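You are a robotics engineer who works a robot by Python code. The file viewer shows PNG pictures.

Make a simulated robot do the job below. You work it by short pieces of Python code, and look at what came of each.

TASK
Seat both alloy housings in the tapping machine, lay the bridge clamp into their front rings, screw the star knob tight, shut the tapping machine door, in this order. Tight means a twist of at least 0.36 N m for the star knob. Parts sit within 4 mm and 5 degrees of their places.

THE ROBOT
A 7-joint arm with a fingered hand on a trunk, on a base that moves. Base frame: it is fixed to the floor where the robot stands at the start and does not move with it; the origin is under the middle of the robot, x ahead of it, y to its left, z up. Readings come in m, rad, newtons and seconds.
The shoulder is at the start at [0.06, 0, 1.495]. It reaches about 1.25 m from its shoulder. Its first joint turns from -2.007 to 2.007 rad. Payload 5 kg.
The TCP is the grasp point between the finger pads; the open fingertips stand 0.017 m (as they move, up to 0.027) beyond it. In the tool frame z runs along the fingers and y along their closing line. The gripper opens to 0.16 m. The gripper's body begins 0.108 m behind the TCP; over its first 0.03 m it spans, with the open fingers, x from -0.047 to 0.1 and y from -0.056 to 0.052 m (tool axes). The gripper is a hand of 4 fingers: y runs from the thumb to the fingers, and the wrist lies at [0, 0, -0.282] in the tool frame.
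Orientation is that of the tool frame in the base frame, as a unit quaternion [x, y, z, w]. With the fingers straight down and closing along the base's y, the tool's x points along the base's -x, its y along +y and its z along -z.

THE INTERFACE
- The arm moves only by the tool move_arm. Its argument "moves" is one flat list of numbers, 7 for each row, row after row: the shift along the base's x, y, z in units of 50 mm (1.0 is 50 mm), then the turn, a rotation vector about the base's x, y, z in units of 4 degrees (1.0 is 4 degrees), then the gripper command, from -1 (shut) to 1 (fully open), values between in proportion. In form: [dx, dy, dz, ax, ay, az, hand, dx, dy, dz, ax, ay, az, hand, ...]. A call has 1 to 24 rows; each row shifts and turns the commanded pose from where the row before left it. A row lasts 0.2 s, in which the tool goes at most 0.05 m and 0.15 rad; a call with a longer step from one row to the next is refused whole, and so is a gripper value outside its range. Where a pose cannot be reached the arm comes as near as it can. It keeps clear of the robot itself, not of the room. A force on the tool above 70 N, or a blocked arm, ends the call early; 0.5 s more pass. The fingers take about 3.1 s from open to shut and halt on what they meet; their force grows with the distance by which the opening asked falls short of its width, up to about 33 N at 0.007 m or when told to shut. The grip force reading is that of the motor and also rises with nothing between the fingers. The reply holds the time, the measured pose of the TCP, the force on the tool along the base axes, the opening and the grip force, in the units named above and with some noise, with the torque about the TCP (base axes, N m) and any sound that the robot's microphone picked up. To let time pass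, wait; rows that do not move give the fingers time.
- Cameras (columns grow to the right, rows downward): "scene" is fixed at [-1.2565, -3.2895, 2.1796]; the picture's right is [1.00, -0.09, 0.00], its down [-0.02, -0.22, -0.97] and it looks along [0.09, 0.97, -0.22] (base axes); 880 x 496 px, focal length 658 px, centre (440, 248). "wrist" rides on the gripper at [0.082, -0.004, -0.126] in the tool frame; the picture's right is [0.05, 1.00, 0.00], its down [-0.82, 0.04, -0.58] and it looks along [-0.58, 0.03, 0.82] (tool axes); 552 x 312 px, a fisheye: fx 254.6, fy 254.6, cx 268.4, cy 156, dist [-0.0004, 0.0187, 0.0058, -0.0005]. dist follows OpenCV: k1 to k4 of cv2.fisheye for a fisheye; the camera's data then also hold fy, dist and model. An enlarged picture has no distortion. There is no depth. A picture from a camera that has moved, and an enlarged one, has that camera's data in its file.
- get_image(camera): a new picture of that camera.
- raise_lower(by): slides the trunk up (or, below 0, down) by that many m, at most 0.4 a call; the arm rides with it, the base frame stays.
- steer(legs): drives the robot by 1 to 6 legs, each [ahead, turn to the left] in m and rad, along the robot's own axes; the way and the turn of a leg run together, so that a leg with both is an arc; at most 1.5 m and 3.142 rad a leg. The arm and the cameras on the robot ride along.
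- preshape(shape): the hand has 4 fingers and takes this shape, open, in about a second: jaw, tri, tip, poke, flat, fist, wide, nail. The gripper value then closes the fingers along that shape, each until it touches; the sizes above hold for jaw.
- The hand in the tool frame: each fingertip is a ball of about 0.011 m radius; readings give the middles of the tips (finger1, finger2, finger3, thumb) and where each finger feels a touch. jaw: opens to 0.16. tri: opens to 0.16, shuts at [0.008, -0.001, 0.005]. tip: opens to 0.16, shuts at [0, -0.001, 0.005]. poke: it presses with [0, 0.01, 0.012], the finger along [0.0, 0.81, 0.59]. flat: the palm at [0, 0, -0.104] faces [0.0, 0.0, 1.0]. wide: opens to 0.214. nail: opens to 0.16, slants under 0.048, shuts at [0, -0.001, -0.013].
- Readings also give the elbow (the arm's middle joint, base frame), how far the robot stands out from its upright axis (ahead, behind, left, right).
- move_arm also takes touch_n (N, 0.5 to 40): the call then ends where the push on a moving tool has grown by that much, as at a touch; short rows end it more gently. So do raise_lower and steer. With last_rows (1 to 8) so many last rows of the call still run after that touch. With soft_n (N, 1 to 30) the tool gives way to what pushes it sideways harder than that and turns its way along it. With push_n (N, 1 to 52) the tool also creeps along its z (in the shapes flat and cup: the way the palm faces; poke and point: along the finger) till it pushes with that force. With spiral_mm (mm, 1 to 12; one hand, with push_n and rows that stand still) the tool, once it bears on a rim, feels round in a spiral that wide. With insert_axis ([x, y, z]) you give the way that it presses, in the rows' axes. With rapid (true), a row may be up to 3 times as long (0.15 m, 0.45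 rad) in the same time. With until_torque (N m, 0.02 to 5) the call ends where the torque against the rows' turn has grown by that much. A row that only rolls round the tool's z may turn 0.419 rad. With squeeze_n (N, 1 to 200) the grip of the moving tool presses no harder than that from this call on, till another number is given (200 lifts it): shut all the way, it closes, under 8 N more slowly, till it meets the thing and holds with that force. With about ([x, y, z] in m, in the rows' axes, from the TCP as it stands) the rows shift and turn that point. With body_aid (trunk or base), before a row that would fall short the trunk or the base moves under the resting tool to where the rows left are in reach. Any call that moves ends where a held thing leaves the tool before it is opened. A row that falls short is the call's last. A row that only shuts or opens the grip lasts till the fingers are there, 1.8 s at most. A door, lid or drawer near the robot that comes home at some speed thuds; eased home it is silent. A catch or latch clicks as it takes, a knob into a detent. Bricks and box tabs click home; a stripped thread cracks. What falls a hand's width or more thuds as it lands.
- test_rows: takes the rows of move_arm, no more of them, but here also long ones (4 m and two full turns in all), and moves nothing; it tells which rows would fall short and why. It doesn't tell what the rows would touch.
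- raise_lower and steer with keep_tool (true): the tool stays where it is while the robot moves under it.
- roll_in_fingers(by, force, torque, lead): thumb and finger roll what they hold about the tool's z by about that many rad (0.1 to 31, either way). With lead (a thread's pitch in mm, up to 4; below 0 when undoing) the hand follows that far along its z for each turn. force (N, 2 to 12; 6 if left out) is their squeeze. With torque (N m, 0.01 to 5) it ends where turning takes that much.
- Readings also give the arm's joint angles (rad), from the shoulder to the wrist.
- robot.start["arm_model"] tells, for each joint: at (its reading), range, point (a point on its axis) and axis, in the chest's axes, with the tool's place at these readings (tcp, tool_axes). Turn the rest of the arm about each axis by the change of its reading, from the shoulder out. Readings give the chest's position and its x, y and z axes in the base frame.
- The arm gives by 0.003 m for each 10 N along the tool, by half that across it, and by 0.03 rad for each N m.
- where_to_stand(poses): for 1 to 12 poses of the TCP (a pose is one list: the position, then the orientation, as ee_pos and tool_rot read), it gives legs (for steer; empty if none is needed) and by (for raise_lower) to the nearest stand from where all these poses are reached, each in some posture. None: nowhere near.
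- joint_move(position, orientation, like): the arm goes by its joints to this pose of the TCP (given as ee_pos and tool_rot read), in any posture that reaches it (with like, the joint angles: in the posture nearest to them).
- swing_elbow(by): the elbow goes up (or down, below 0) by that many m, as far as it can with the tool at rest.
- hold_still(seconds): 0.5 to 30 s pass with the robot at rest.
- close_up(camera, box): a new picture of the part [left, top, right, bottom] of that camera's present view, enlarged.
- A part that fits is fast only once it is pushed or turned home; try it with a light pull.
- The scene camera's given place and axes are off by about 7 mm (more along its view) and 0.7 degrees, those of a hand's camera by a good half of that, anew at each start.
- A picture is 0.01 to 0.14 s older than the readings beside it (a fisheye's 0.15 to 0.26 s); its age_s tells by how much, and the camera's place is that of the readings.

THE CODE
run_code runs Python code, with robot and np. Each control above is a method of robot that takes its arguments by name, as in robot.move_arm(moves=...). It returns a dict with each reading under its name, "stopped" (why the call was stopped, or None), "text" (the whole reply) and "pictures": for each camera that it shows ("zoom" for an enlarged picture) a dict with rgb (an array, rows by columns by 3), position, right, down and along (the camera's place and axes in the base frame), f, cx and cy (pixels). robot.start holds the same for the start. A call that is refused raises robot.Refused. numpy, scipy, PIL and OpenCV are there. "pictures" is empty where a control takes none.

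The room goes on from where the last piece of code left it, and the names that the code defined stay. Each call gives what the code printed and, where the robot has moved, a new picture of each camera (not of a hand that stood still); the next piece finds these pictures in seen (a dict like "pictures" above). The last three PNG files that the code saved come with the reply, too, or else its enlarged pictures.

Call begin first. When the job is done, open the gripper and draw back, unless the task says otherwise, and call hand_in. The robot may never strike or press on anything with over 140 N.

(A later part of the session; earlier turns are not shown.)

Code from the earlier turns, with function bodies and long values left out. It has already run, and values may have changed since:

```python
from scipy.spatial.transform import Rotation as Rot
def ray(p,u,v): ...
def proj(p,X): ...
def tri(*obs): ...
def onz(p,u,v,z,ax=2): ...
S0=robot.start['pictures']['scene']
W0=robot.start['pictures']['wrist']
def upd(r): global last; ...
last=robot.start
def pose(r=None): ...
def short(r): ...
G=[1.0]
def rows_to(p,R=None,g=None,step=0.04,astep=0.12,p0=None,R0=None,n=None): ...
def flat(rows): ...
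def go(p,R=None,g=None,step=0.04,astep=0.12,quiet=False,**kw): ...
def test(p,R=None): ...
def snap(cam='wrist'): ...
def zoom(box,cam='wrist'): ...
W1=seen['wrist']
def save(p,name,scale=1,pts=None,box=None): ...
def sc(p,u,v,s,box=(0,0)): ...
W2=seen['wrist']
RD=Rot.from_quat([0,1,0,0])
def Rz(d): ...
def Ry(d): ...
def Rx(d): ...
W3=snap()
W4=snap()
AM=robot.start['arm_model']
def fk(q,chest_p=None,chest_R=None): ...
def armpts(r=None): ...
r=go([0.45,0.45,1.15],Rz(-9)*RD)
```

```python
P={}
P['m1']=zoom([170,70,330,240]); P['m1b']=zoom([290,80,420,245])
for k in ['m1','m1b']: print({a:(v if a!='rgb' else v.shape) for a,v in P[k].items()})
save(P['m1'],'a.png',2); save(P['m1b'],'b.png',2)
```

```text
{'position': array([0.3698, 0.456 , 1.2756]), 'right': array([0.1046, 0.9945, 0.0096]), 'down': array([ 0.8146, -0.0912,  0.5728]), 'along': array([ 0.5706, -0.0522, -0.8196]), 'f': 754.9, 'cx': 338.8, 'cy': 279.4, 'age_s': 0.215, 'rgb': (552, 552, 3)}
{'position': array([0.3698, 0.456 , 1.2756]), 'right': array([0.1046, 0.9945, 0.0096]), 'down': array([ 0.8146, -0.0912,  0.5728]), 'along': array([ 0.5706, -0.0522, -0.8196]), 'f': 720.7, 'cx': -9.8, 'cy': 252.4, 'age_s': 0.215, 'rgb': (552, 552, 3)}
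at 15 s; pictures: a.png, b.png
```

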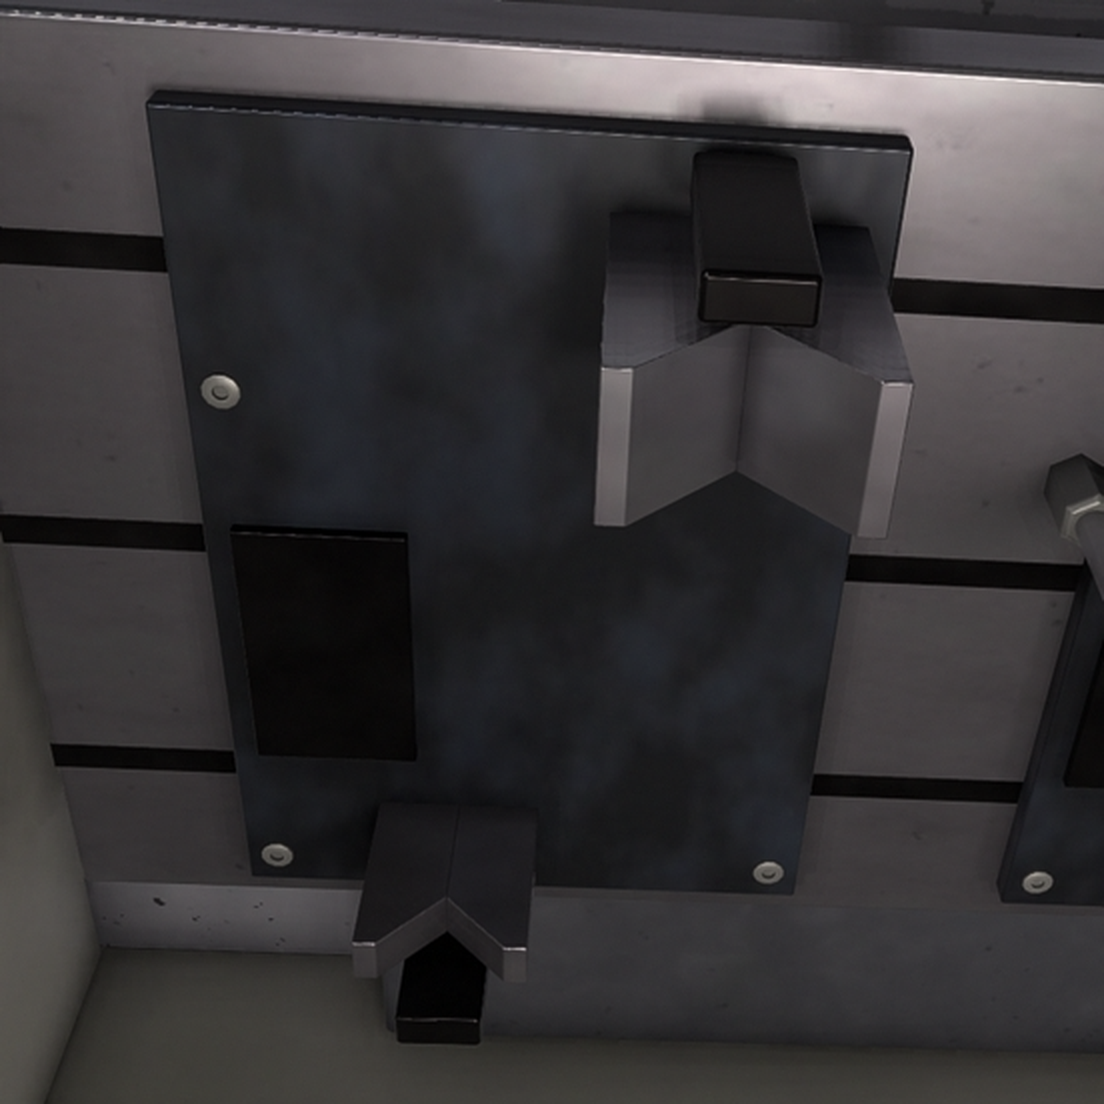

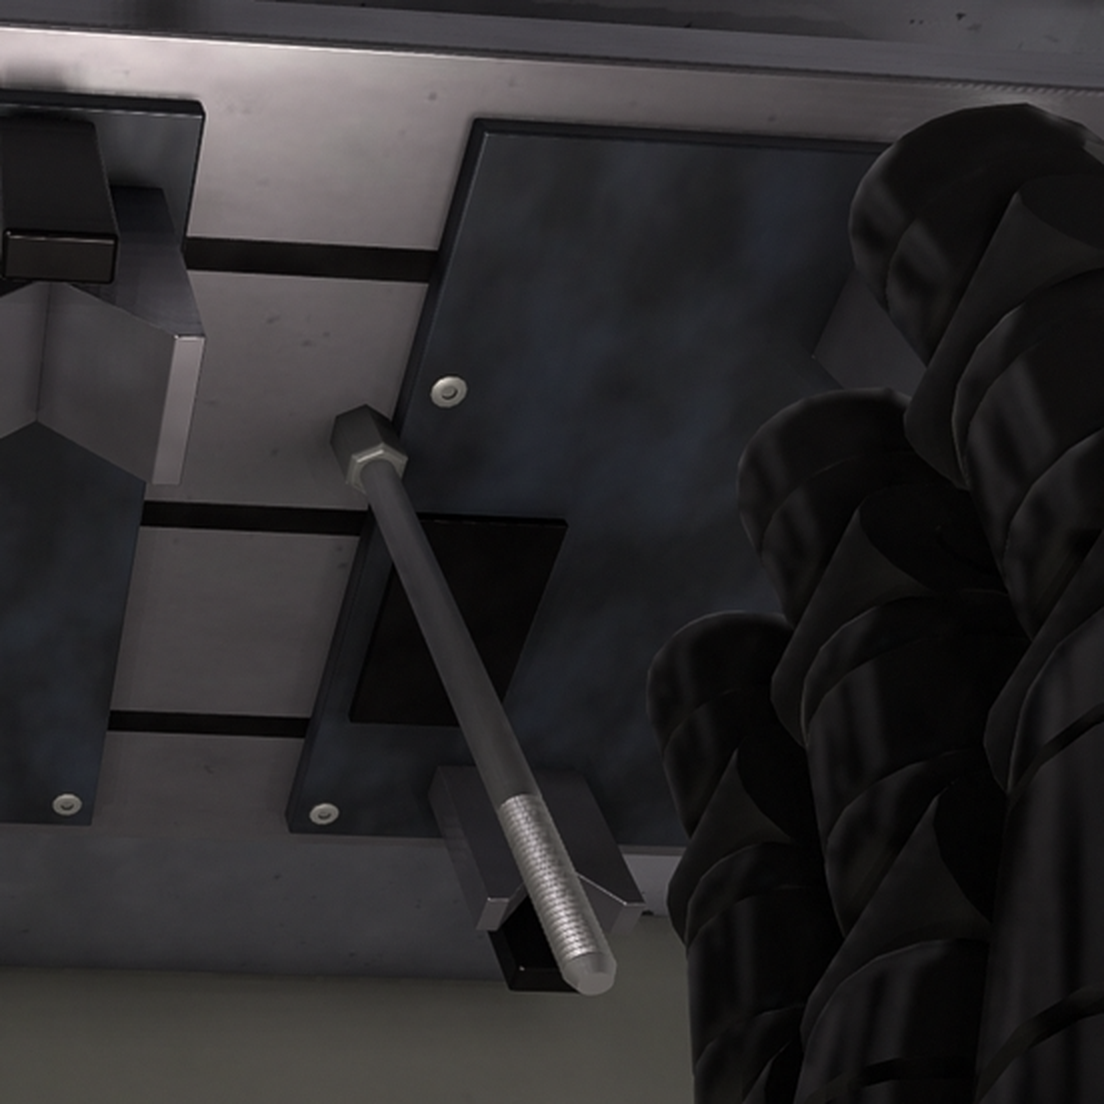

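```python
r=go([0.46,0.66,1.15],Rz(-9)*RD)
P['m2']=zoom([185,70,345,240]); P['m2b']=zoom([100,70,240,245])
save(P['m2'],'a.png',2); save(P['m2b'],'b.png',2)
```

```text
stopped: stopped in row 1: the arm was blocked (forearm on something outside); the commanded pose is now the measured one | clock=17.6 | ee_pos=[0.4415, 0.4541, 1.1549] | tool_rot=[0.071, 0.997, 0.005, 0.004] | ft_force=[0.1, 0.4, 0.3] | moment=[0.04, -0.06, 0.02] | opening=0.1599 | gripper_force=0.2 | joint angles=[0.066, 0.356, 1.232, 1.543, -0.339, 1.468, -0.25] | elbow=[0.2482, 0.0275, 1.4376] | trunk travel left (down, up)=[-0.33, 0.66] | robot x, y, heading=[-0.0012, 0.0023, 0.0]
   > joints allow a turn about the tool's z of: [3.491, -3.316]
   > the forearm leant on something, up to 75 N
   > hardest press of base, trunk or arm so far: 73 N
   > stops so far: 1
   > stopped in row 1: the arm was blocked (forearm on something outside); the commanded pose is now the measured one
at 18 s; hardest press of base, trunk or arm so far: 73 N; pictures: scene, wrist, a.png, b.png
```

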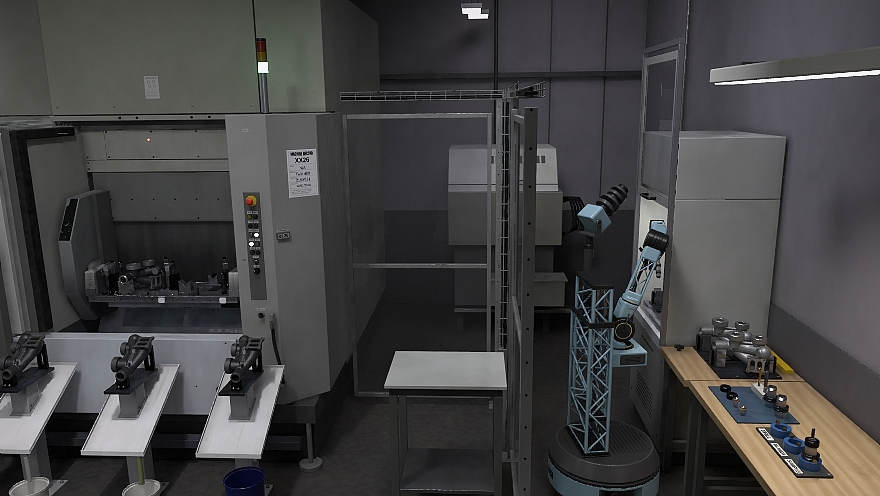

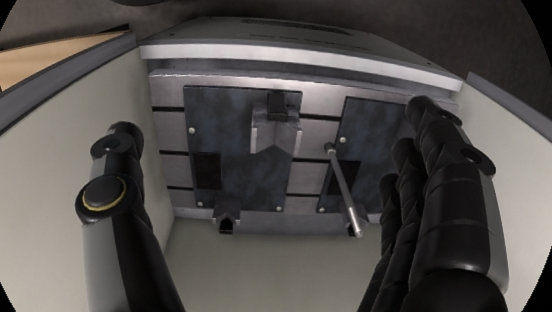

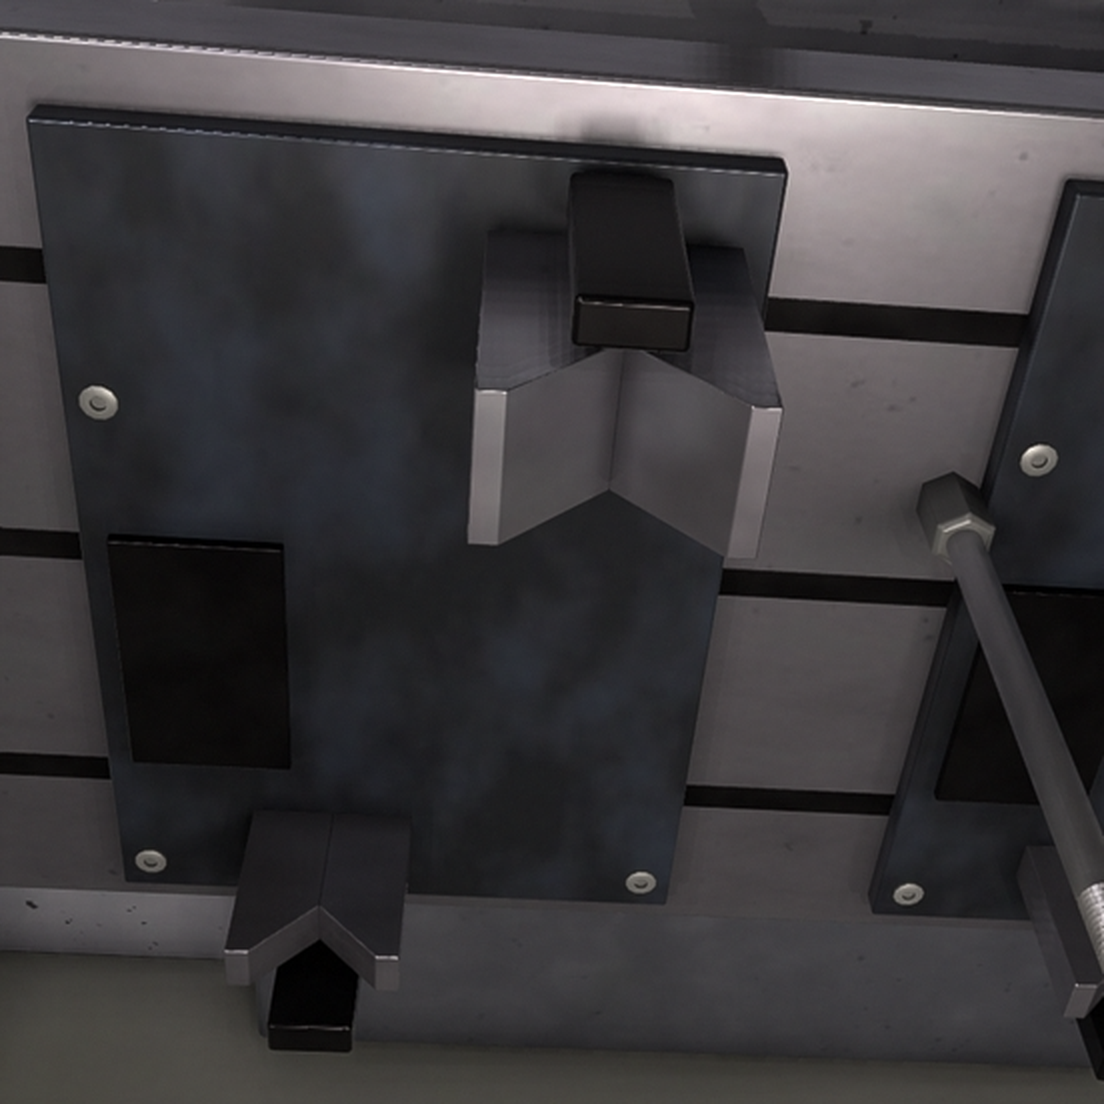

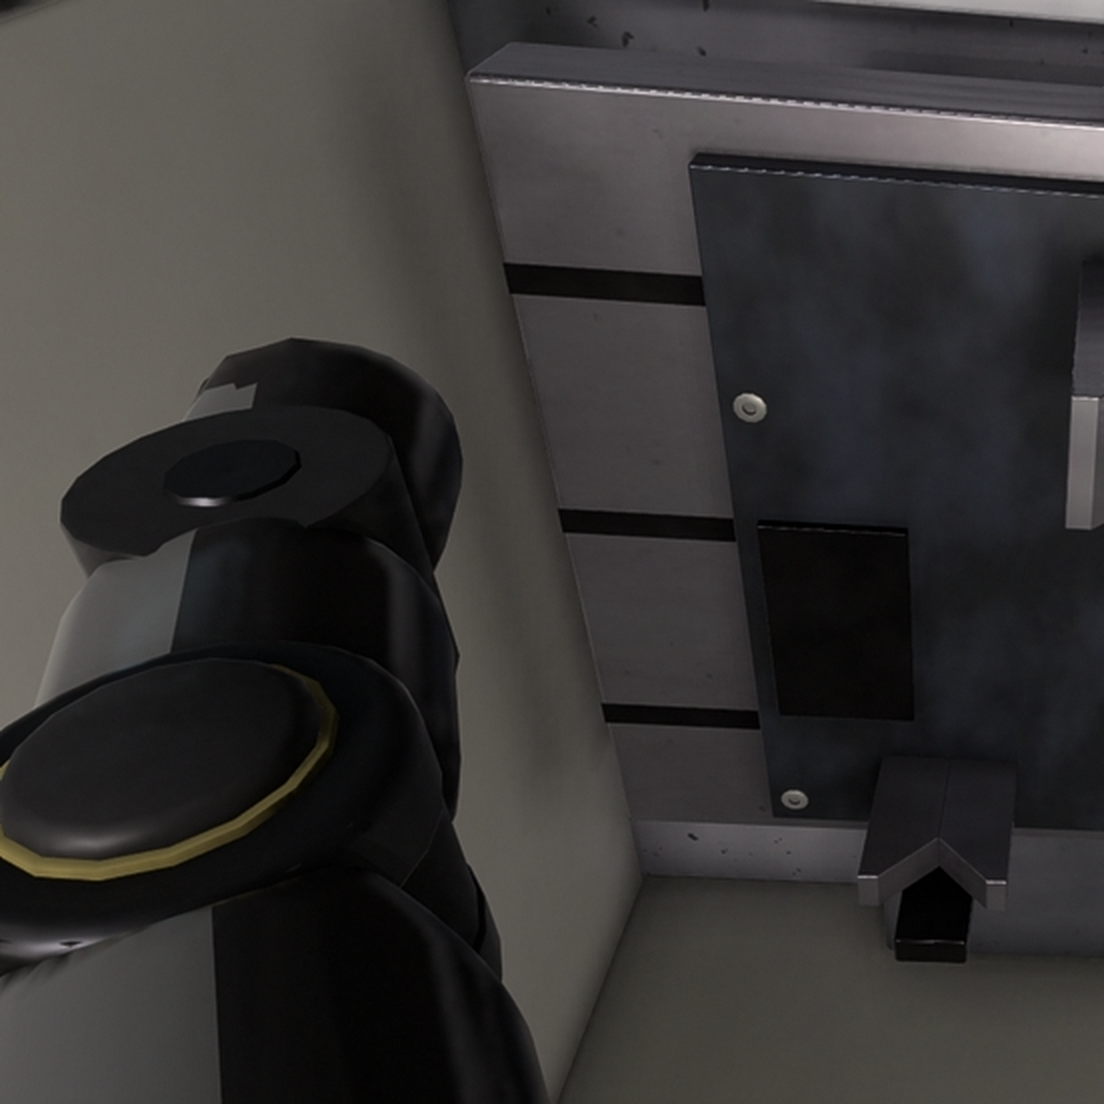

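```python
print(armpts()[0])
r=upd(robot.swing_elbow(by=0.02)); short(r)
print(armpts()[0])
t=test([0.25,0.45,1.2]); print(t)
Zs=zoom([590,180,740,400],'scene')
```

```text
[[ 0.0599  0.0002  0.8749]
 [ 0.0599  0.0002  0.9749]
 [ 0.1119 -0.0032  1.1153]
 [ 0.2494  0.0287  1.4378]
 [ 0.3202  0.1623  1.4653]
 [ 0.4397  0.4506  1.4372]
 [ 0.4402  0.4514  1.3672]
 [ 0.4418  0.4538  1.1555]]
stopped: None | clock=19.1 | ee_pos=[0.441, 0.4542, 1.1552] | tool_rot=[0.07, 0.998, 0.005, 0.004] | ft_force=[-0.7, -0.7, -0.1] | moment=[0.01, 0.0, -0.02] | opening=0.1599 | gripper_force=0.1 | joint angles=[-0.173, 0.236, 0.85, 1.543, -0.18, 1.431, -0.396] | elbow=[0.1949, 0.0576, 1.4542] | trunk travel left (down, up)=[-0.33, 0.66] | robot x, y, heading=[-0.0027, 0.0018, 0.005]
   > hardest press of base, trunk or arm so far: 73 N
   > stops so far: 1
[[ 0.0599 -0.0006  0.8746]
 [ 0.0599 -0.0005  0.9746]
 [ 0.0944  0.0056  1.1202]
 [ 0.1964  0.0566  1.4533]
 [ 0.2805  0.183   1.4767]
 [ 0.4393  0.4502  1.4368]
 [ 0.4399  0.4509  1.3668]
 [ 0.4415  0.4529  1.1552]]
every row is in reach
fingertips at the last pose, as now bent (base frame): [[0.233, 0.543, 1.194], [0.263, 0.539, 1.195], [0.293, 0.534, 1.195], [0.237, 0.358, 1.195]]
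{'stopped': None, 'text': 'every row is in reach\nfingertips at the last pose, as now bent (base frame): [[0.233, 0.543, 1.194], [0.263, 0.539, 1.195], [0.293, 0.534, 1.195], [0.237, 0.358, 1.195]]', 'every row is in reach': '', 'fingertips at the last pose, as now bent (base frame)': [[0.233, 0.543, 1.194], [0.263, 0.539, 1.195], [0.293, 0.534, 1.195], [0.237, 0.358, 1.195]], 'pictures': {}}
at 19 s; hardest press of base, trunk or arm so far: 73 N; pictures: scene, wrist, 028_zoom.png
```

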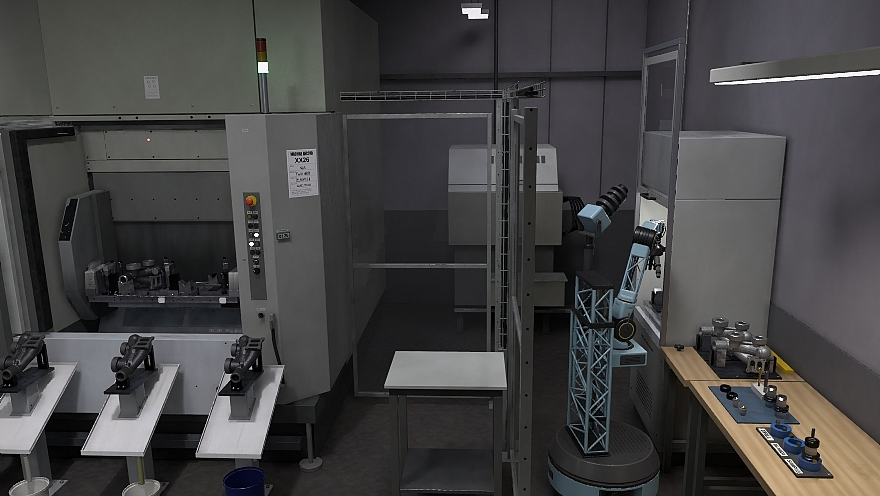

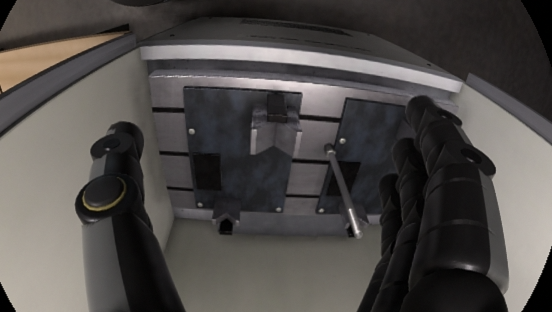

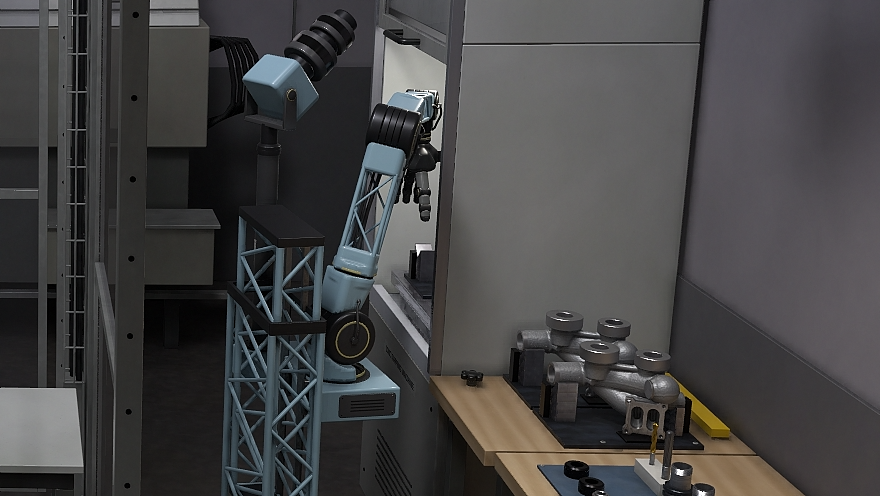

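```python
def creep(p,R=None,g=None,step=0.02,astep=0.08,per=1,check=None,verbose=True,**kw):
    if g is not None: G[0]=g
    rows=rows_to(p,R,None,step,astep)
    for i in range(0,len(rows),per):
        r=upd(robot.move_arm(moves=flat(rows[i:i+per]),**kw))
        if verbose: print(r['ee_pos'],r['joint angles'],r['elbow'],r['stopped'])
        if r['stopped']: short(r); break
        if check is not None and not check(r): print('CHECK failed'); break
    return r
r=creep([0.27,0.48,1.16],step=0.02,check=lambda r:r['elbow'][0]<0.215)
```

```text
[0.4204, 0.4564, 1.1561] [-0.176, 0.209, 0.859, 1.569, -0.162, 1.424, -0.382] [0.1834, 0.0562, 1.4593] None
[0.4019, 0.46, 1.1565] [-0.185, 0.187, 0.866, 1.588, -0.147, 1.419, -0.365] [0.1714, 0.0562, 1.4603] None
[0.3825, 0.4635, 1.156] [-0.197, 0.166, 0.874, 1.609, -0.131, 1.415, -0.346] [0.1629, 0.056, 1.4652] None
[0.3647, 0.4662, 1.1566] [-0.206, 0.145, 0.881, 1.627, -0.117, 1.41, -0.328] [0.1491, 0.0521, 1.4655] None
[0.3468, 0.4687, 1.1584] [-0.215, 0.122, 0.888, 1.644, -0.101, 1.408, -0.311] [0.1387, 0.0508, 1.4643] None
[0.3275, 0.4713, 1.1587] [-0.227, 0.103, 0.897, 1.66, -0.086, 1.407, -0.295] [0.1266, 0.0524, 1.467] None
[0.3084, 0.4747, 1.1596] [-0.241, 0.087, 0.906, 1.672, -0.073, 1.403, -0.271] [0.1184, 0.0479, 1.4695] None
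[0.2894, 0.4773, 1.1589] [-0.255, 0.066, 0.915, 1.688, -0.058, 1.401, -0.25] [0.1052, 0.048, 1.4708] None
[0.2714, 0.4814, 1.1601] [-0.269, 0.052, 0.925, 1.695, -0.049, 1.403, -0.227] [0.0991, 0.0492, 1.4707] None
at 27 s; hardest press of base, trunk or arm so far: 73 N; pictures: scene, wrist
```

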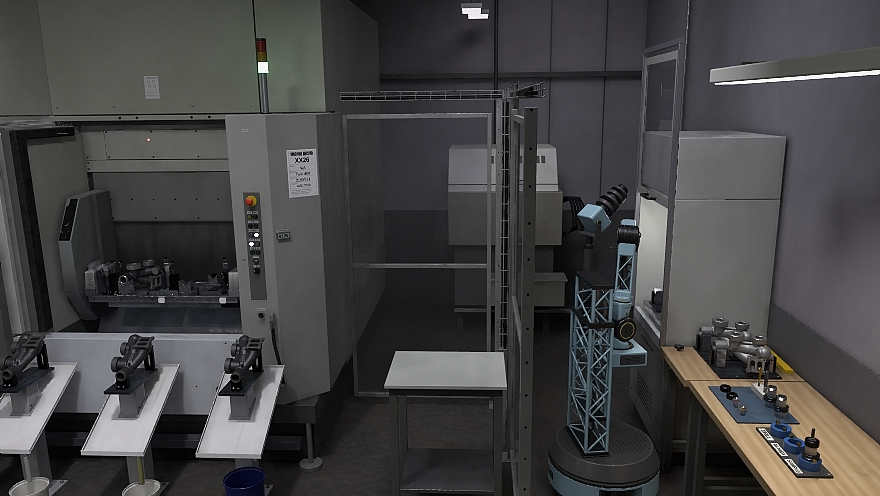

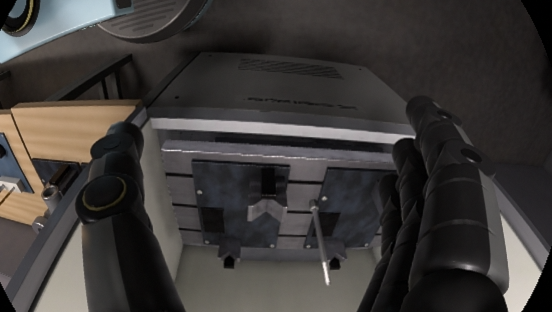

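```python
t=test([0.46,0.66,1.15])
r=creep([0.22,0.52,1.16],step=0.02,verbose=False)
for yaw in [35,80]:
    r=creep([0.22,0.52,1.16],Rz(yaw)*RD,astep=0.14,per=2,verbose=False)
short(r)
P['a90']=snap(); save(P['a90'],'a.png',2)
```

```text
would fall short: row 3 (row 3: the arm would meet the robot's body; short by 0.011 m and 0.0 rad; another posture of the arm reaches the last pose; with body_aid the robot looks for a place from which the rows are in reach)
fingertips at the last pose, as now bent (base frame): [[0.442, 0.752, 1.144], [0.472, 0.747, 1.144], [0.501, 0.743, 1.144], [0.446, 0.567, 1.144]]
stopped: None | clock=35.0 | ee_pos=[0.2198, 0.5211, 1.1587] | tool_rot=[-0.641, 0.767, -0.001, 0.0] | ft_force=[0.2, -0.2, 0.3] | moment=[0.01, -0.01, 0.01] | opening=0.1599 | gripper_force=0.1 | joint angles=[-0.213, 0.185, 1.21, 1.646, -0.176, 1.433, -1.52] | elbow=[0.1567, 0.0594, 1.4624] | trunk travel left (down, up)=[-0.33, 0.66] | robot x, y, heading=[-0.0027, 0.0018, 0.005]
   > joints allow a turn about the tool's z of: [2.443, -2.269]
   > hardest press of base, trunk or arm so far: 73 N
   > stops so far: 1
at 35 s; hardest press of base, trunk or arm so far: 73 N; pictures: scene, wrist, a.png
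```

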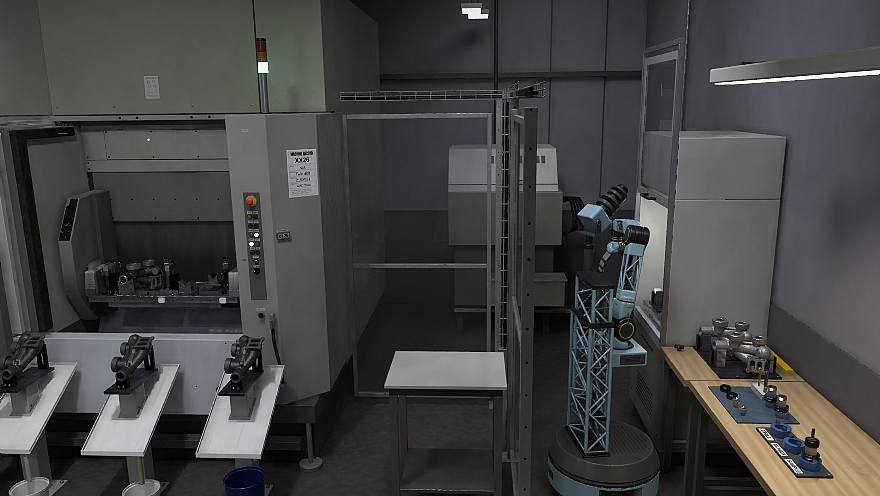

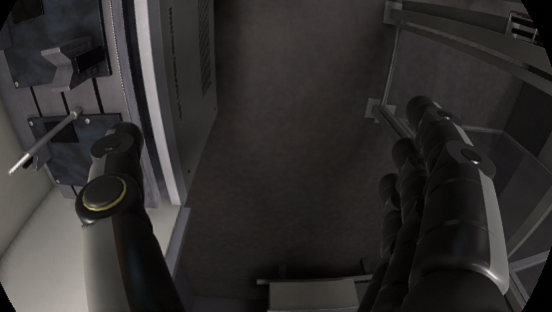

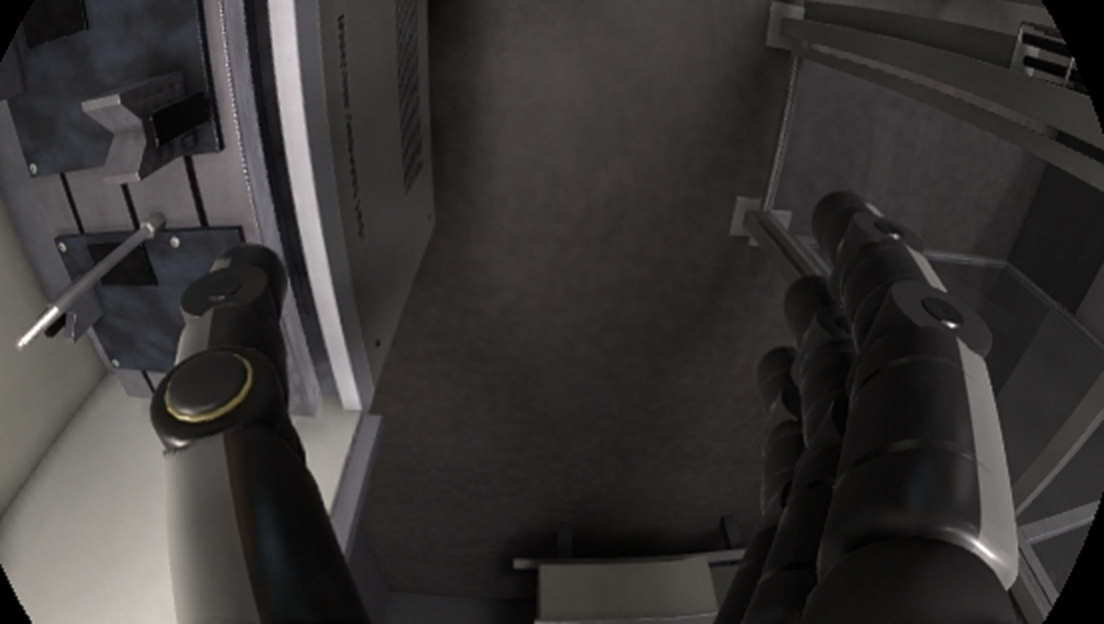

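```python
p=P['a90']
for n,uv in [('foot1',(768,45)),('foot1b',(771,3)),('post1',(785,25)),('foot2',(730,235)),('foot2b',(738,197)),('post2',(750,218)),('mach floor L',(435,225)),('mach floor',(429,10)),('far',(565,555)),('far2',(728,540))]:
    print(n,onz(*sc(p,*uv,2),0))
Zb=zoom([200,0,552,150]); print({a:(v if a!='rgb' else v.shape) for a,v in Zb.items()})
Zs=zoom([480,80,700,496],'scene')
for z in [0.8,1.4,2.0]: print(z, proj(S0,[[0.39,0.16,z],[0.41,0.16,z],[0.37,0.16,z]]))
```

```text
foot1 [-0.3623  0.5833  0.    ]
foot1b [-0.3715  0.4726  0.    ]
post1 [-0.4111  0.529   0.    ]
foot2 [-0.2698  1.1325  0.    ]
foot2b [-0.2874  1.0122  0.    ]
post2 [-0.3298  1.0815  0.    ]
mach floor L [0.5739 1.0038 0.    ]
mach floor [0.4726 0.4239 0.    ]
far [0.3773 2.9048 0.    ]
far2 [-0.5066  2.9568  0.    ]
{'position': array([0.2095, 0.4394, 1.285 ]), 'right': array([-0.9921,  0.1254, -0.0021]), 'down': array([0.1013, 0.8109, 0.5765]), 'along': array([ 0.0741,  0.5717, -0.8171]), 'f': 224.4, 'cx': 70.7, 'cy': 481.0, 'age_s': 0.225, 'rgb': (552, 552, 3)}
0.8 [[668.0727 340.9282]
 [671.4046 340.8123]
 [664.7377 341.0443]]
1.4 [[676.4534 239.5879]
 [679.9035 239.5176]
 [672.9998 239.6584]]
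2.0 [[685.4735 130.5159]
 [689.0505 130.4985]
 [681.8927 130.5333]]
at 35 s; hardest press of base, trunk or arm so far: 73 N; pictures: 053_zoom.png, 054_zoom.png
```

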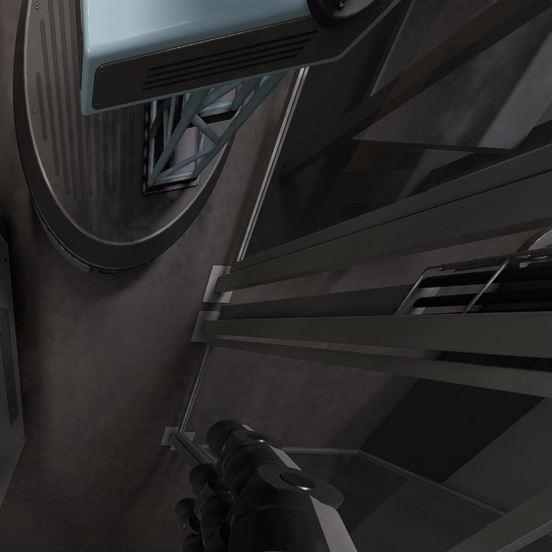

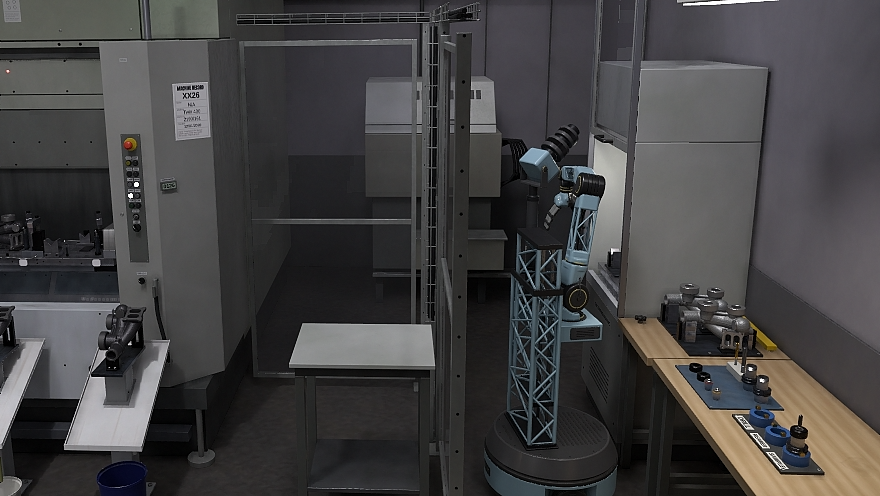

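```python
YAW=-9.7
def toR(X):
    X=np.array(X,float); return Rz(-YAW).apply(X)
def toB(X):
    X=np.array(X,float); return Rz(YAW).apply(X)
for n,uv in [('rail foot',(487,130)),('front foot L',(838,202)),('bench foot',(338,112)),('bench foot b',(338,124))]:
    print(n,toR(onz(*sc(W2,*uv,2.5),0)))
for uv in [(222,266),(203,297),(200,312),(191,339),(163,445),(165,427),(300,70),(262,170)]:
    print('fence',uv,toR(onz(Zb,*uv,0)))
for uv in [(100,272),(60,256),(30,205),(15,100),(170,250),(220,180)]:
    print('base',uv,onz(Zb,*uv,0.2),onz(Zb,*uv,0.28))
for uv in [(0,232),(10,250),(24,440)]: print('mach',toR(onz(Zb,*uv,0)))
print('rail L', toR(tri(sc(W0,908,190,2.5),sc(W1,872,233,2.5),sc(W2,946,343,2.5),sc(P['a90'],381,416,2))[0]))
print('sill R',toR([0.419,0.1892,0.7727]),'sill L',toR([0.5698,0.9458,0.73]),'stud',toR([0.662,0.563,1.069]),'bench c',toR([0.2964,-0.3011,0.78]))
for uv in [(679,352),(662,347),(720,365),(790,374),(804,381),(719,379),(780,380)]:
    print(uv,toR(onz(S0,*uv,0.78)))
print(last['stands out'])
```

```text
rail foot [0.4046 0.1977 0.    ]
front foot L [0.4012 1.0603 0.    ]
bench foot [ 0.4033 -0.1978  0.    ]
bench foot b [ 0.4343 -0.1967  0.    ]
fence (222, 266) [-0.4877  0.2476 -0.    ]
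fence (203, 297) [-0.4469  0.3499  0.    ]
fence (200, 312) [-0.4536  0.4028  0.    ]
fence (191, 339) [-0.4493  0.5076  0.    ]
fence (163, 445) [-0.472   1.0713  0.    ]
fence (165, 427) [-0.4508  0.9536  0.    ]
fence (300, 70) [-0.5369 -0.192   0.    ]
fence (262, 170) [-0.522  -0.0022  0.    ]
base (100, 272) [0.0895 0.3055 0.2   ] [0.0983 0.3153 0.28  ]
base (60, 256) [0.2249 0.247  0.2   ] [0.2238 0.2612 0.28  ]
base (30, 205) [0.3016 0.1205 0.2   ] [0.2948 0.144  0.28  ]
base (15, 100) [ 0.2992 -0.0659  0.2   ] [ 0.2925 -0.0287  0.28  ]
base (170, 250) [-0.1512  0.2799  0.2   ] [-0.1246  0.2916  0.28  ]
base (220, 180) [-0.2825  0.1445  0.2   ] [-0.2463  0.1663  0.28  ]
mach [0.4257 0.1894 0.    ]
mach [0.392  0.2382 0.    ]
mach [0.3992 1.076  0.    ]
rail L [0.3437 1.0057 0.7926]
sill R [0.3811 0.2571 0.7727] sill L [0.4023 1.0283 0.73  ] stud [0.5577 0.6665 1.069 ] bench c [ 0.3429 -0.2469  0.78  ]
(679, 352) [0.3892 0.1063 0.78  ]
(662, 347) [0.313  0.1763 0.78  ]
(720, 365) [ 0.5569 -0.0647  0.78  ]
(790, 374) [ 0.8785 -0.1574  0.78  ]
(804, 381) [ 0.9111 -0.2409  0.78  ]
(719, 379) [ 0.4916 -0.2489  0.78  ]
(780, 380) [ 0.7955 -0.2377  0.78  ]
[0.331, 0.31, 0.579, 0.35]
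at 35 s; hardest press of base, trunk or arm so far: 73 N; pictures: none, as the robot has not moved
```

```python
r=creep([0.20,0.52,1.16],Rz(YAW+20)*RD,astep=0.14,per=2,verbose=False)
r=upd(robot.steer(legs=[-0.035,0.0] if False else [[-0.035,0.0]],keep_tool=True)); short(r); print(r['stands out'])
r=upd(robot.steer(legs=[[0,0.6]],keep_tool=True)); short(r); print(r['stands out'])
```

```text
stopped: None | clock=40.6 | ee_pos=[0.2017, 0.5194, 1.1596] | tool_rot=[-0.088, 0.996, -0.004, -0.002] | ft_force=[0.0, 0.3, -0.3] | moment=[0.02, 0.0, 0.0] | opening=0.1599 | gripper_force=0.1 | joint angles=[-0.361, 0.152, 0.995, 1.63, -0.129, 1.435, -0.377] | elbow=[0.105, 0.0677, 1.467] | trunk travel left (down, up)=[-0.33, 0.66] | robot x, y, heading=[-0.0327, -0.0007, 0.006]
   > hardest press of base, trunk or arm so far: 73 N
   > stops so far: 1
[0.31, 0.31, 0.627, 0.35]
stopped: None | clock=46.3 | ee_pos=[0.1997, 0.5194, 1.1599] | tool_rot=[-0.091, 0.996, -0.003, -0.001] | ft_force=[-0.6, 1.0, 0.3] | moment=[0.0, 0.01, -0.01] | opening=0.1599 | gripper_force=0.1 | joint angles=[0.028, 0.042, 0.653, 1.698, -0.026, 1.417, -0.518] | elbow=[0.0443, 0.0867, 1.4734] | trunk travel left (down, up)=[-0.33, 0.66] | robot x, y, heading=[-0.0381, 0.0017, 0.603]
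   > hardest press of base, trunk or arm so far: 73 N
   > stops so far: 1
[0.569, 0.31, 0.404, 0.35]
at 46 s; hardest press of base, trunk or arm so far: 73 N; pictures: scene, wrist
```

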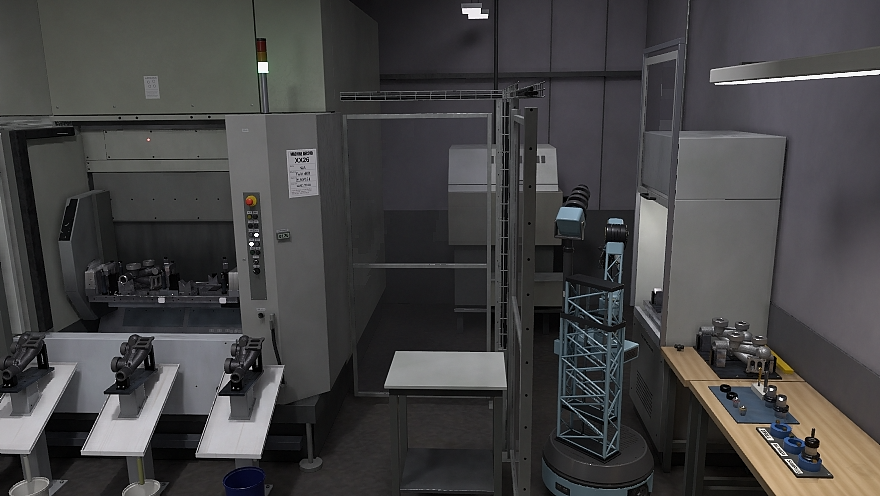

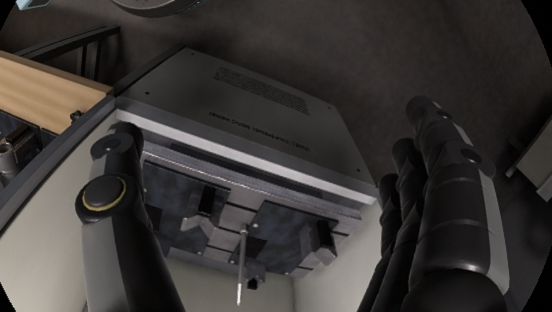

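```python
r=upd(robot.steer(legs=[[0,0.4]],keep_tool=True)); short(r); print(r['stands out'])
if not r['stopped'] and r['stands out'][2]<0.38:
    h=r['robot x, y, heading'][2]
    r=upd(robot.steer(legs=[[0,np.radians(90+YAW)-h]],keep_tool=True)); short(r); print(r['stands out'])
print(r['chest position'],r['chest axes'])
```

```text
stopped: None | clock=50.5 | ee_pos=[0.2001, 0.5185, 1.1599] | tool_rot=[-0.091, 0.996, -0.002, -0.002] | ft_force=[-0.4, -0.2, -0.4] | moment=[0.02, -0.01, -0.01] | opening=0.1599 | gripper_force=0.0 | joint angles=[0.243, 0.016, 0.405, 1.719, -0.005, 1.414, -0.585] | elbow=[0.0192, 0.1007, 1.4748] | trunk travel left (down, up)=[-0.33, 0.66] | robot x, y, heading=[-0.0309, -0.0013, 1.004]
   > hardest press of base, trunk or arm so far: 73 N
   > stops so far: 1
[0.667, 0.31, 0.364, 0.35]
stopped: None | clock=54.5 | ee_pos=[0.2017, 0.5175, 1.1593] | tool_rot=[-0.089, 0.996, -0.002, -0.001] | ft_force=[-0.6, -0.5, 0.7] | moment=[0.01, -0.03, 0.03] | opening=0.1599 | gripper_force=0.1 | joint angles=[0.449, 0.017, 0.162, 1.716, -0.002, 1.412, -0.635] | elbow=[-0.0017, 0.101, 1.4743] | trunk travel left (down, up)=[-0.33, 0.66] | robot x, y, heading=[-0.0378, 0.002, 1.399]
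   > hardest press of base, trunk or arm so far: 73 N
   > stops so far: 1
[0.662, 0.31, 0.364, 0.35]
[-0.0352, 0.0006, 0.9741] [[0.1717, 0.9852, -0.0001], [-0.9852, 0.1717, 0.0], [0.0, 0.0001, 1.0]]
at 54 s; hardest press of base, trunk or arm so far: 73 N; pictures: scene, wrist
```

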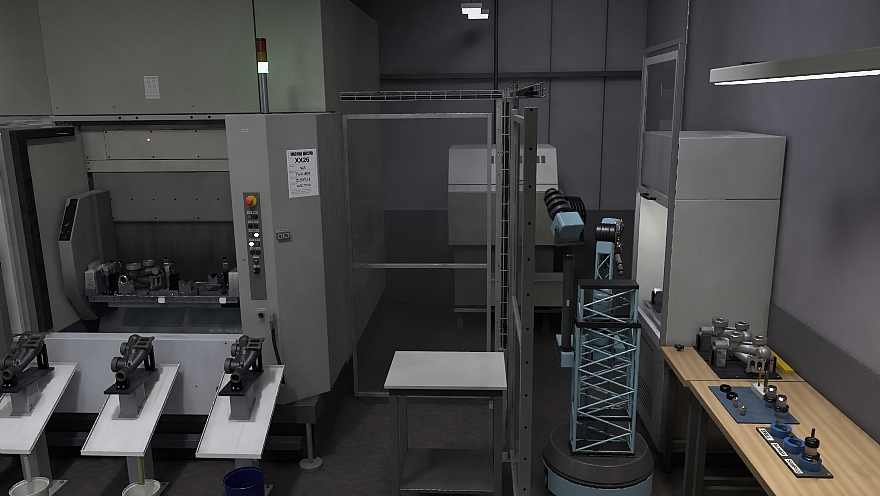

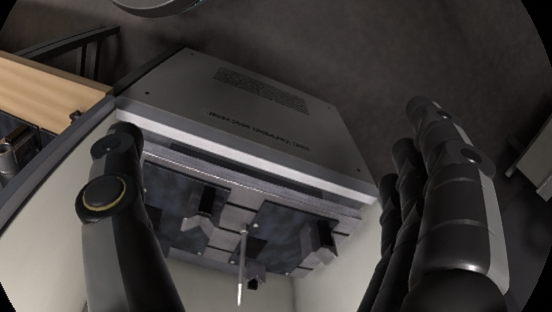

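```python
BOX={'wallR':([0.32,0.18,0],[1.1,0.27,2.4]),'wallL':([0.32,0.99,0],[1.1,1.09,2.4]),'door':([0.28,0.2,1.56],[0.41,1.05,2.5]),
'low':([0.37,0.2,0],[1.1,1.05,0.85]),'back':([0.90,0.2,0],[1.2,1.05,2]),'head':([0.69,0.82,1.38],[1,1.05,1.8]),'spindle':([0.72,0.76,1.22],[0.85,0.97,1.45]),
'roof':([0.39,0.2,1.65],[1.1,1.05,2]),'bench':([0.32,-2,0],[1.0,0.2,0.78]),'fence':([-1,-2,0],[-0.46,2,2.2]),'wall':([0.97,-2,0],[1.2,0.3,2.5])}
def clear(r=None,pts=None):
    if pts is None: pts=armpts(r)[0]
    pts=toR(pts)
    segs=[(pts[1],pts[3],0.075,'upper'),(pts[3],pts[4],0.08,'elbow'),(pts[4],pts[5],0.07,'fore'),(pts[5],pts[5]+(pts[7]-pts[5])*0.55,0.075,'wrist')]
    best=(9,'','')
    for a,b,rad,n in segs:
        S=a+np.linspace(0,1,15)[:,None]*(b-a)
        for k,(lo,hi) in BOX.items():
            d=np.linalg.norm(np.maximum(0,np.maximum(np.array(lo)-S,S-np.array(hi))),axis=1).min()-rad
            if d<best[0]: best=(round(float(d),3),n,k)
    return best
def RR(yaw=0,tilt=0,roll=0): return Rz(YAW+yaw)*Ry(-tilt)*Rx(roll)*RD
def st(r=None):
    r=r or last
    p,R=pose(r); e=(Rz(-YAW)*R*RD.inv()).as_euler('ZYX',degrees=True)
    b=r['robot x, y, heading']
    print(f"t={r['clock']} room={toR(p)} ypr={e.round(1)} F={toR(r['ft_force']).round(1)} M={toR(r['moment']).round(2)} open={r['opening']} gf={r['gripper_force']} q={r['joint angles']} elb={toR(r['elbow']).round(3)} base={toR([b[0],b[1],0])[:2].round(3)},{np.degrees(b[2])-YAW:.1f} sh={r['chest position'][2]} clr={clear(r)} stop={r['stopped']}")
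    known=['clock','ee_pos','tool_rot','ft_force','moment','opening','gripper_force','joint angles','elbow','trunk travel','robot x','chest','stands','fingertips','shape','joints allow','hardest press','stops so far']
    for l in r['text'].split('\n'):
        if not any(l.startswith(k) for k in known): print('   >',l)
def mv(pr,R=None,g=None,step=0.03,astep=0.1,per=3,minc=0.03,verbose=False,show=True,**kw):
    """move to room position pr, tested first, in chunks with clearance checks"""
    if g is not None: G[0]=g
    rows=rows_to(toB(pr),R,None,step,astep)
    for i in range(0,len(rows),24):
        if i==0:
            t=robot.test_rows(moves=flat(rows_to(toB(pr),R,None,n=min(24,len(rows)))))
            if 'every row is in reach' not in t['text']:
                print('NOT MOVED:',t['text']); return None
    c0=clear()[0]
    for i in range(0,len(rows),per):
        r=upd(robot.move_arm(moves=flat(rows[i:i+per]),**kw))
        if verbose: st(r)
        if r['stopped']: break
        c=clear(r)[0]
        if c<minc and c<c0-0.003: print('CLEARANCE',clear(r)); st(r); return None
        c0=c
    if show or r['stopped']: st(r)
    return r
def drive(v,keep=False,**kw):
    b=last['robot x, y, heading']; cur=toR([b[0],b[1],0])
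    r=upd(robot.steer(legs=[[float(v-cur[1]),0.0]],keep_tool=keep,**kw)); st(r); return r
st()
r=drive(-0.25)
```

```text
t=54.5 room=[0.1116 0.5441 1.1593] ypr=[19.9  0.1 -0.2] F=[-0.5 -0.6  0.7] M=[ 0.01 -0.03  0.03] open=0.1599 gf=0.1 q=[0.449, 0.017, 0.162, 1.716, -0.002, 1.412, -0.635] elb=[-0.019  0.099  1.474] base=[-0.038 -0.004],89.9 sh=0.9741 clr=(0.129, 'wrist', 'door') stop=None
t=56.4 room=[0.1066 0.296  1.1592] ypr=[20.5  0.1 -0.2] F=[0.3 0.2 0.6] M=[-0.02 -0.01  0.01] open=0.1599 gf=0.1 q=[0.447, 0.017, 0.164, 1.717, -0.002, 1.412, -0.634] elb=[-0.02  -0.15   1.474] base=[-0.031 -0.257],90.4 sh=0.9742 clr=(0.136, 'wrist', 'door') stop=None
at 56 s; hardest press of base, trunk or arm so far: 73 N; pictures: scene, wrist
```

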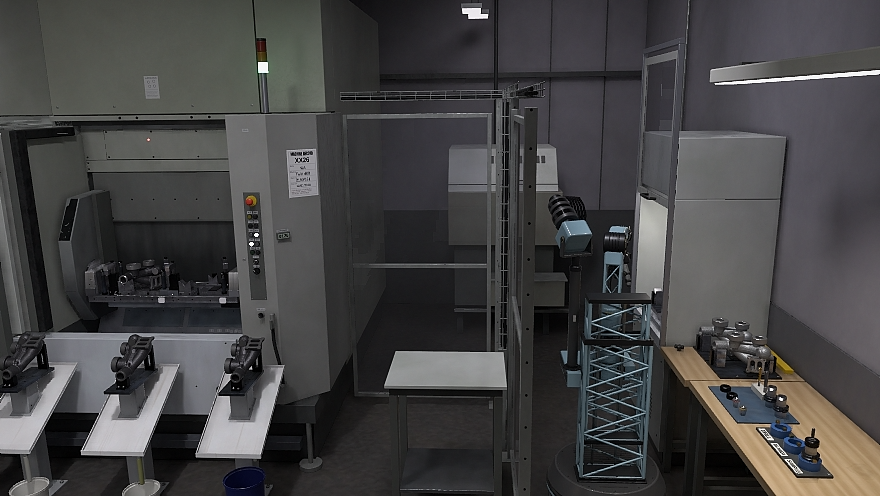

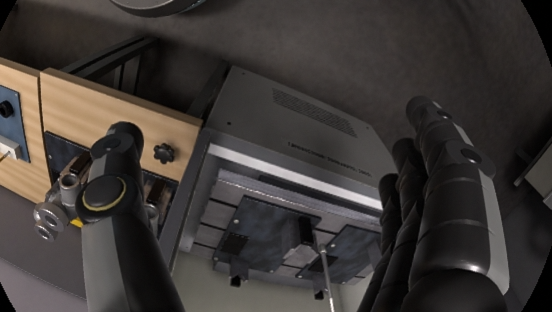

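```python
r=mv([0.15,0.10,1.18],RR(0))
if r: r=mv([0.30,-0.04,1.18],RR(0))
if r: r=mv([0.47,-0.06,1.18],RR(0))
```

```text
NOT MOVED: would fall short: row 6, 7 (row 6: the arm would meet the robot's body; short by 0.029 m and 0.052 rad; another posture of the arm reaches the last pose; with body_aid the robot looks for a place from which the rows are in reach)
fingertips at the last pose, as now bent (base frame): [[0.15, 0.166, 1.174], [0.179, 0.161, 1.174], [0.209, 0.155, 1.174], [0.148, -0.019, 1.176]]
at 56 s; hardest press of base, trunk or arm so far: 73 N; pictures: scene, wrist
```

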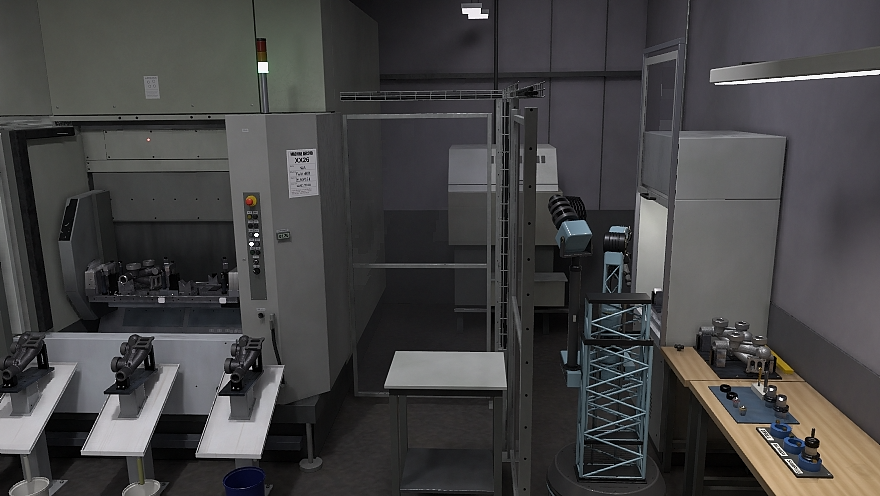

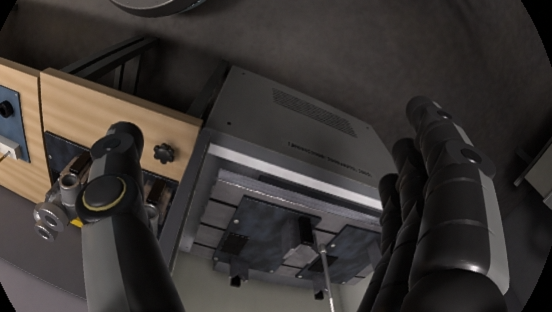

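```python
r=drive(-0.47)
r=mv([0.30,-0.02,1.18],RR(0))
if r: r=mv([0.47,-0.06,1.18],RR(0))
```

```text
t=58.2 room=[0.109  0.0783 1.1592] ypr=[20.5  0.1 -0.2] F=[1.  0.4 0.2] M=[-0.01 -0.   -0.01] open=0.1599 gf=0.1 q=[0.447, 0.017, 0.164, 1.717, -0.002, 1.412, -0.634] elb=[-0.017 -0.366  1.472] base=[-0.033 -0.472],90.4 sh=0.9743 clr=(0.161, 'wrist', 'wallR') stop=None
t=61.6 room=[0.2521 0.0039 1.175 ] ypr=[ 5.2 -0.1  0.1] F=[ 1.5 -0.4  0. ] M=[ 0.03  0.05 -0.01] open=0.1599 gf=0.0 q=[0.593, 0.0, -0.012, 1.702, -0.002, 1.438, -0.689] elb=[-0.009 -0.378  1.474] base=[-0.033 -0.472],90.4 sh=0.9748 clr=(0.114, 'wrist', 'wallR') stop=stopped in row 2: the arm was blocked (arm near the robot's body); the commanded pose is now the measured one
   > stopped in row 2: the arm was blocked (arm near the robot's body); the commanded pose is now the measured one
t=62.3 room=[0.2539 0.0039 1.1751] ypr=[ 5.2 -0.1  0.1] F=[-0.5 -0.2 -0.3] M=[0.03 0.07 0.02] open=0.1599 gf=0.2 q=[0.592, 0.0, -0.016, 1.702, -0.002, 1.438, -0.691] elb=[-0.009 -0.378  1.474] base=[-0.033 -0.472],90.4 sh=0.9754 clr=(0.114, 'wrist', 'wallR') stop=stopped in row 2: the arm was blocked (arm near the robot's body); the commanded pose is now the measured one
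   > stopped in row 2: the arm was blocked (arm near the robot's body); the commanded pose is now the measured one
at 62 s; hardest press of base, trunk or arm so far: 73 N; pictures: scene, wrist
```

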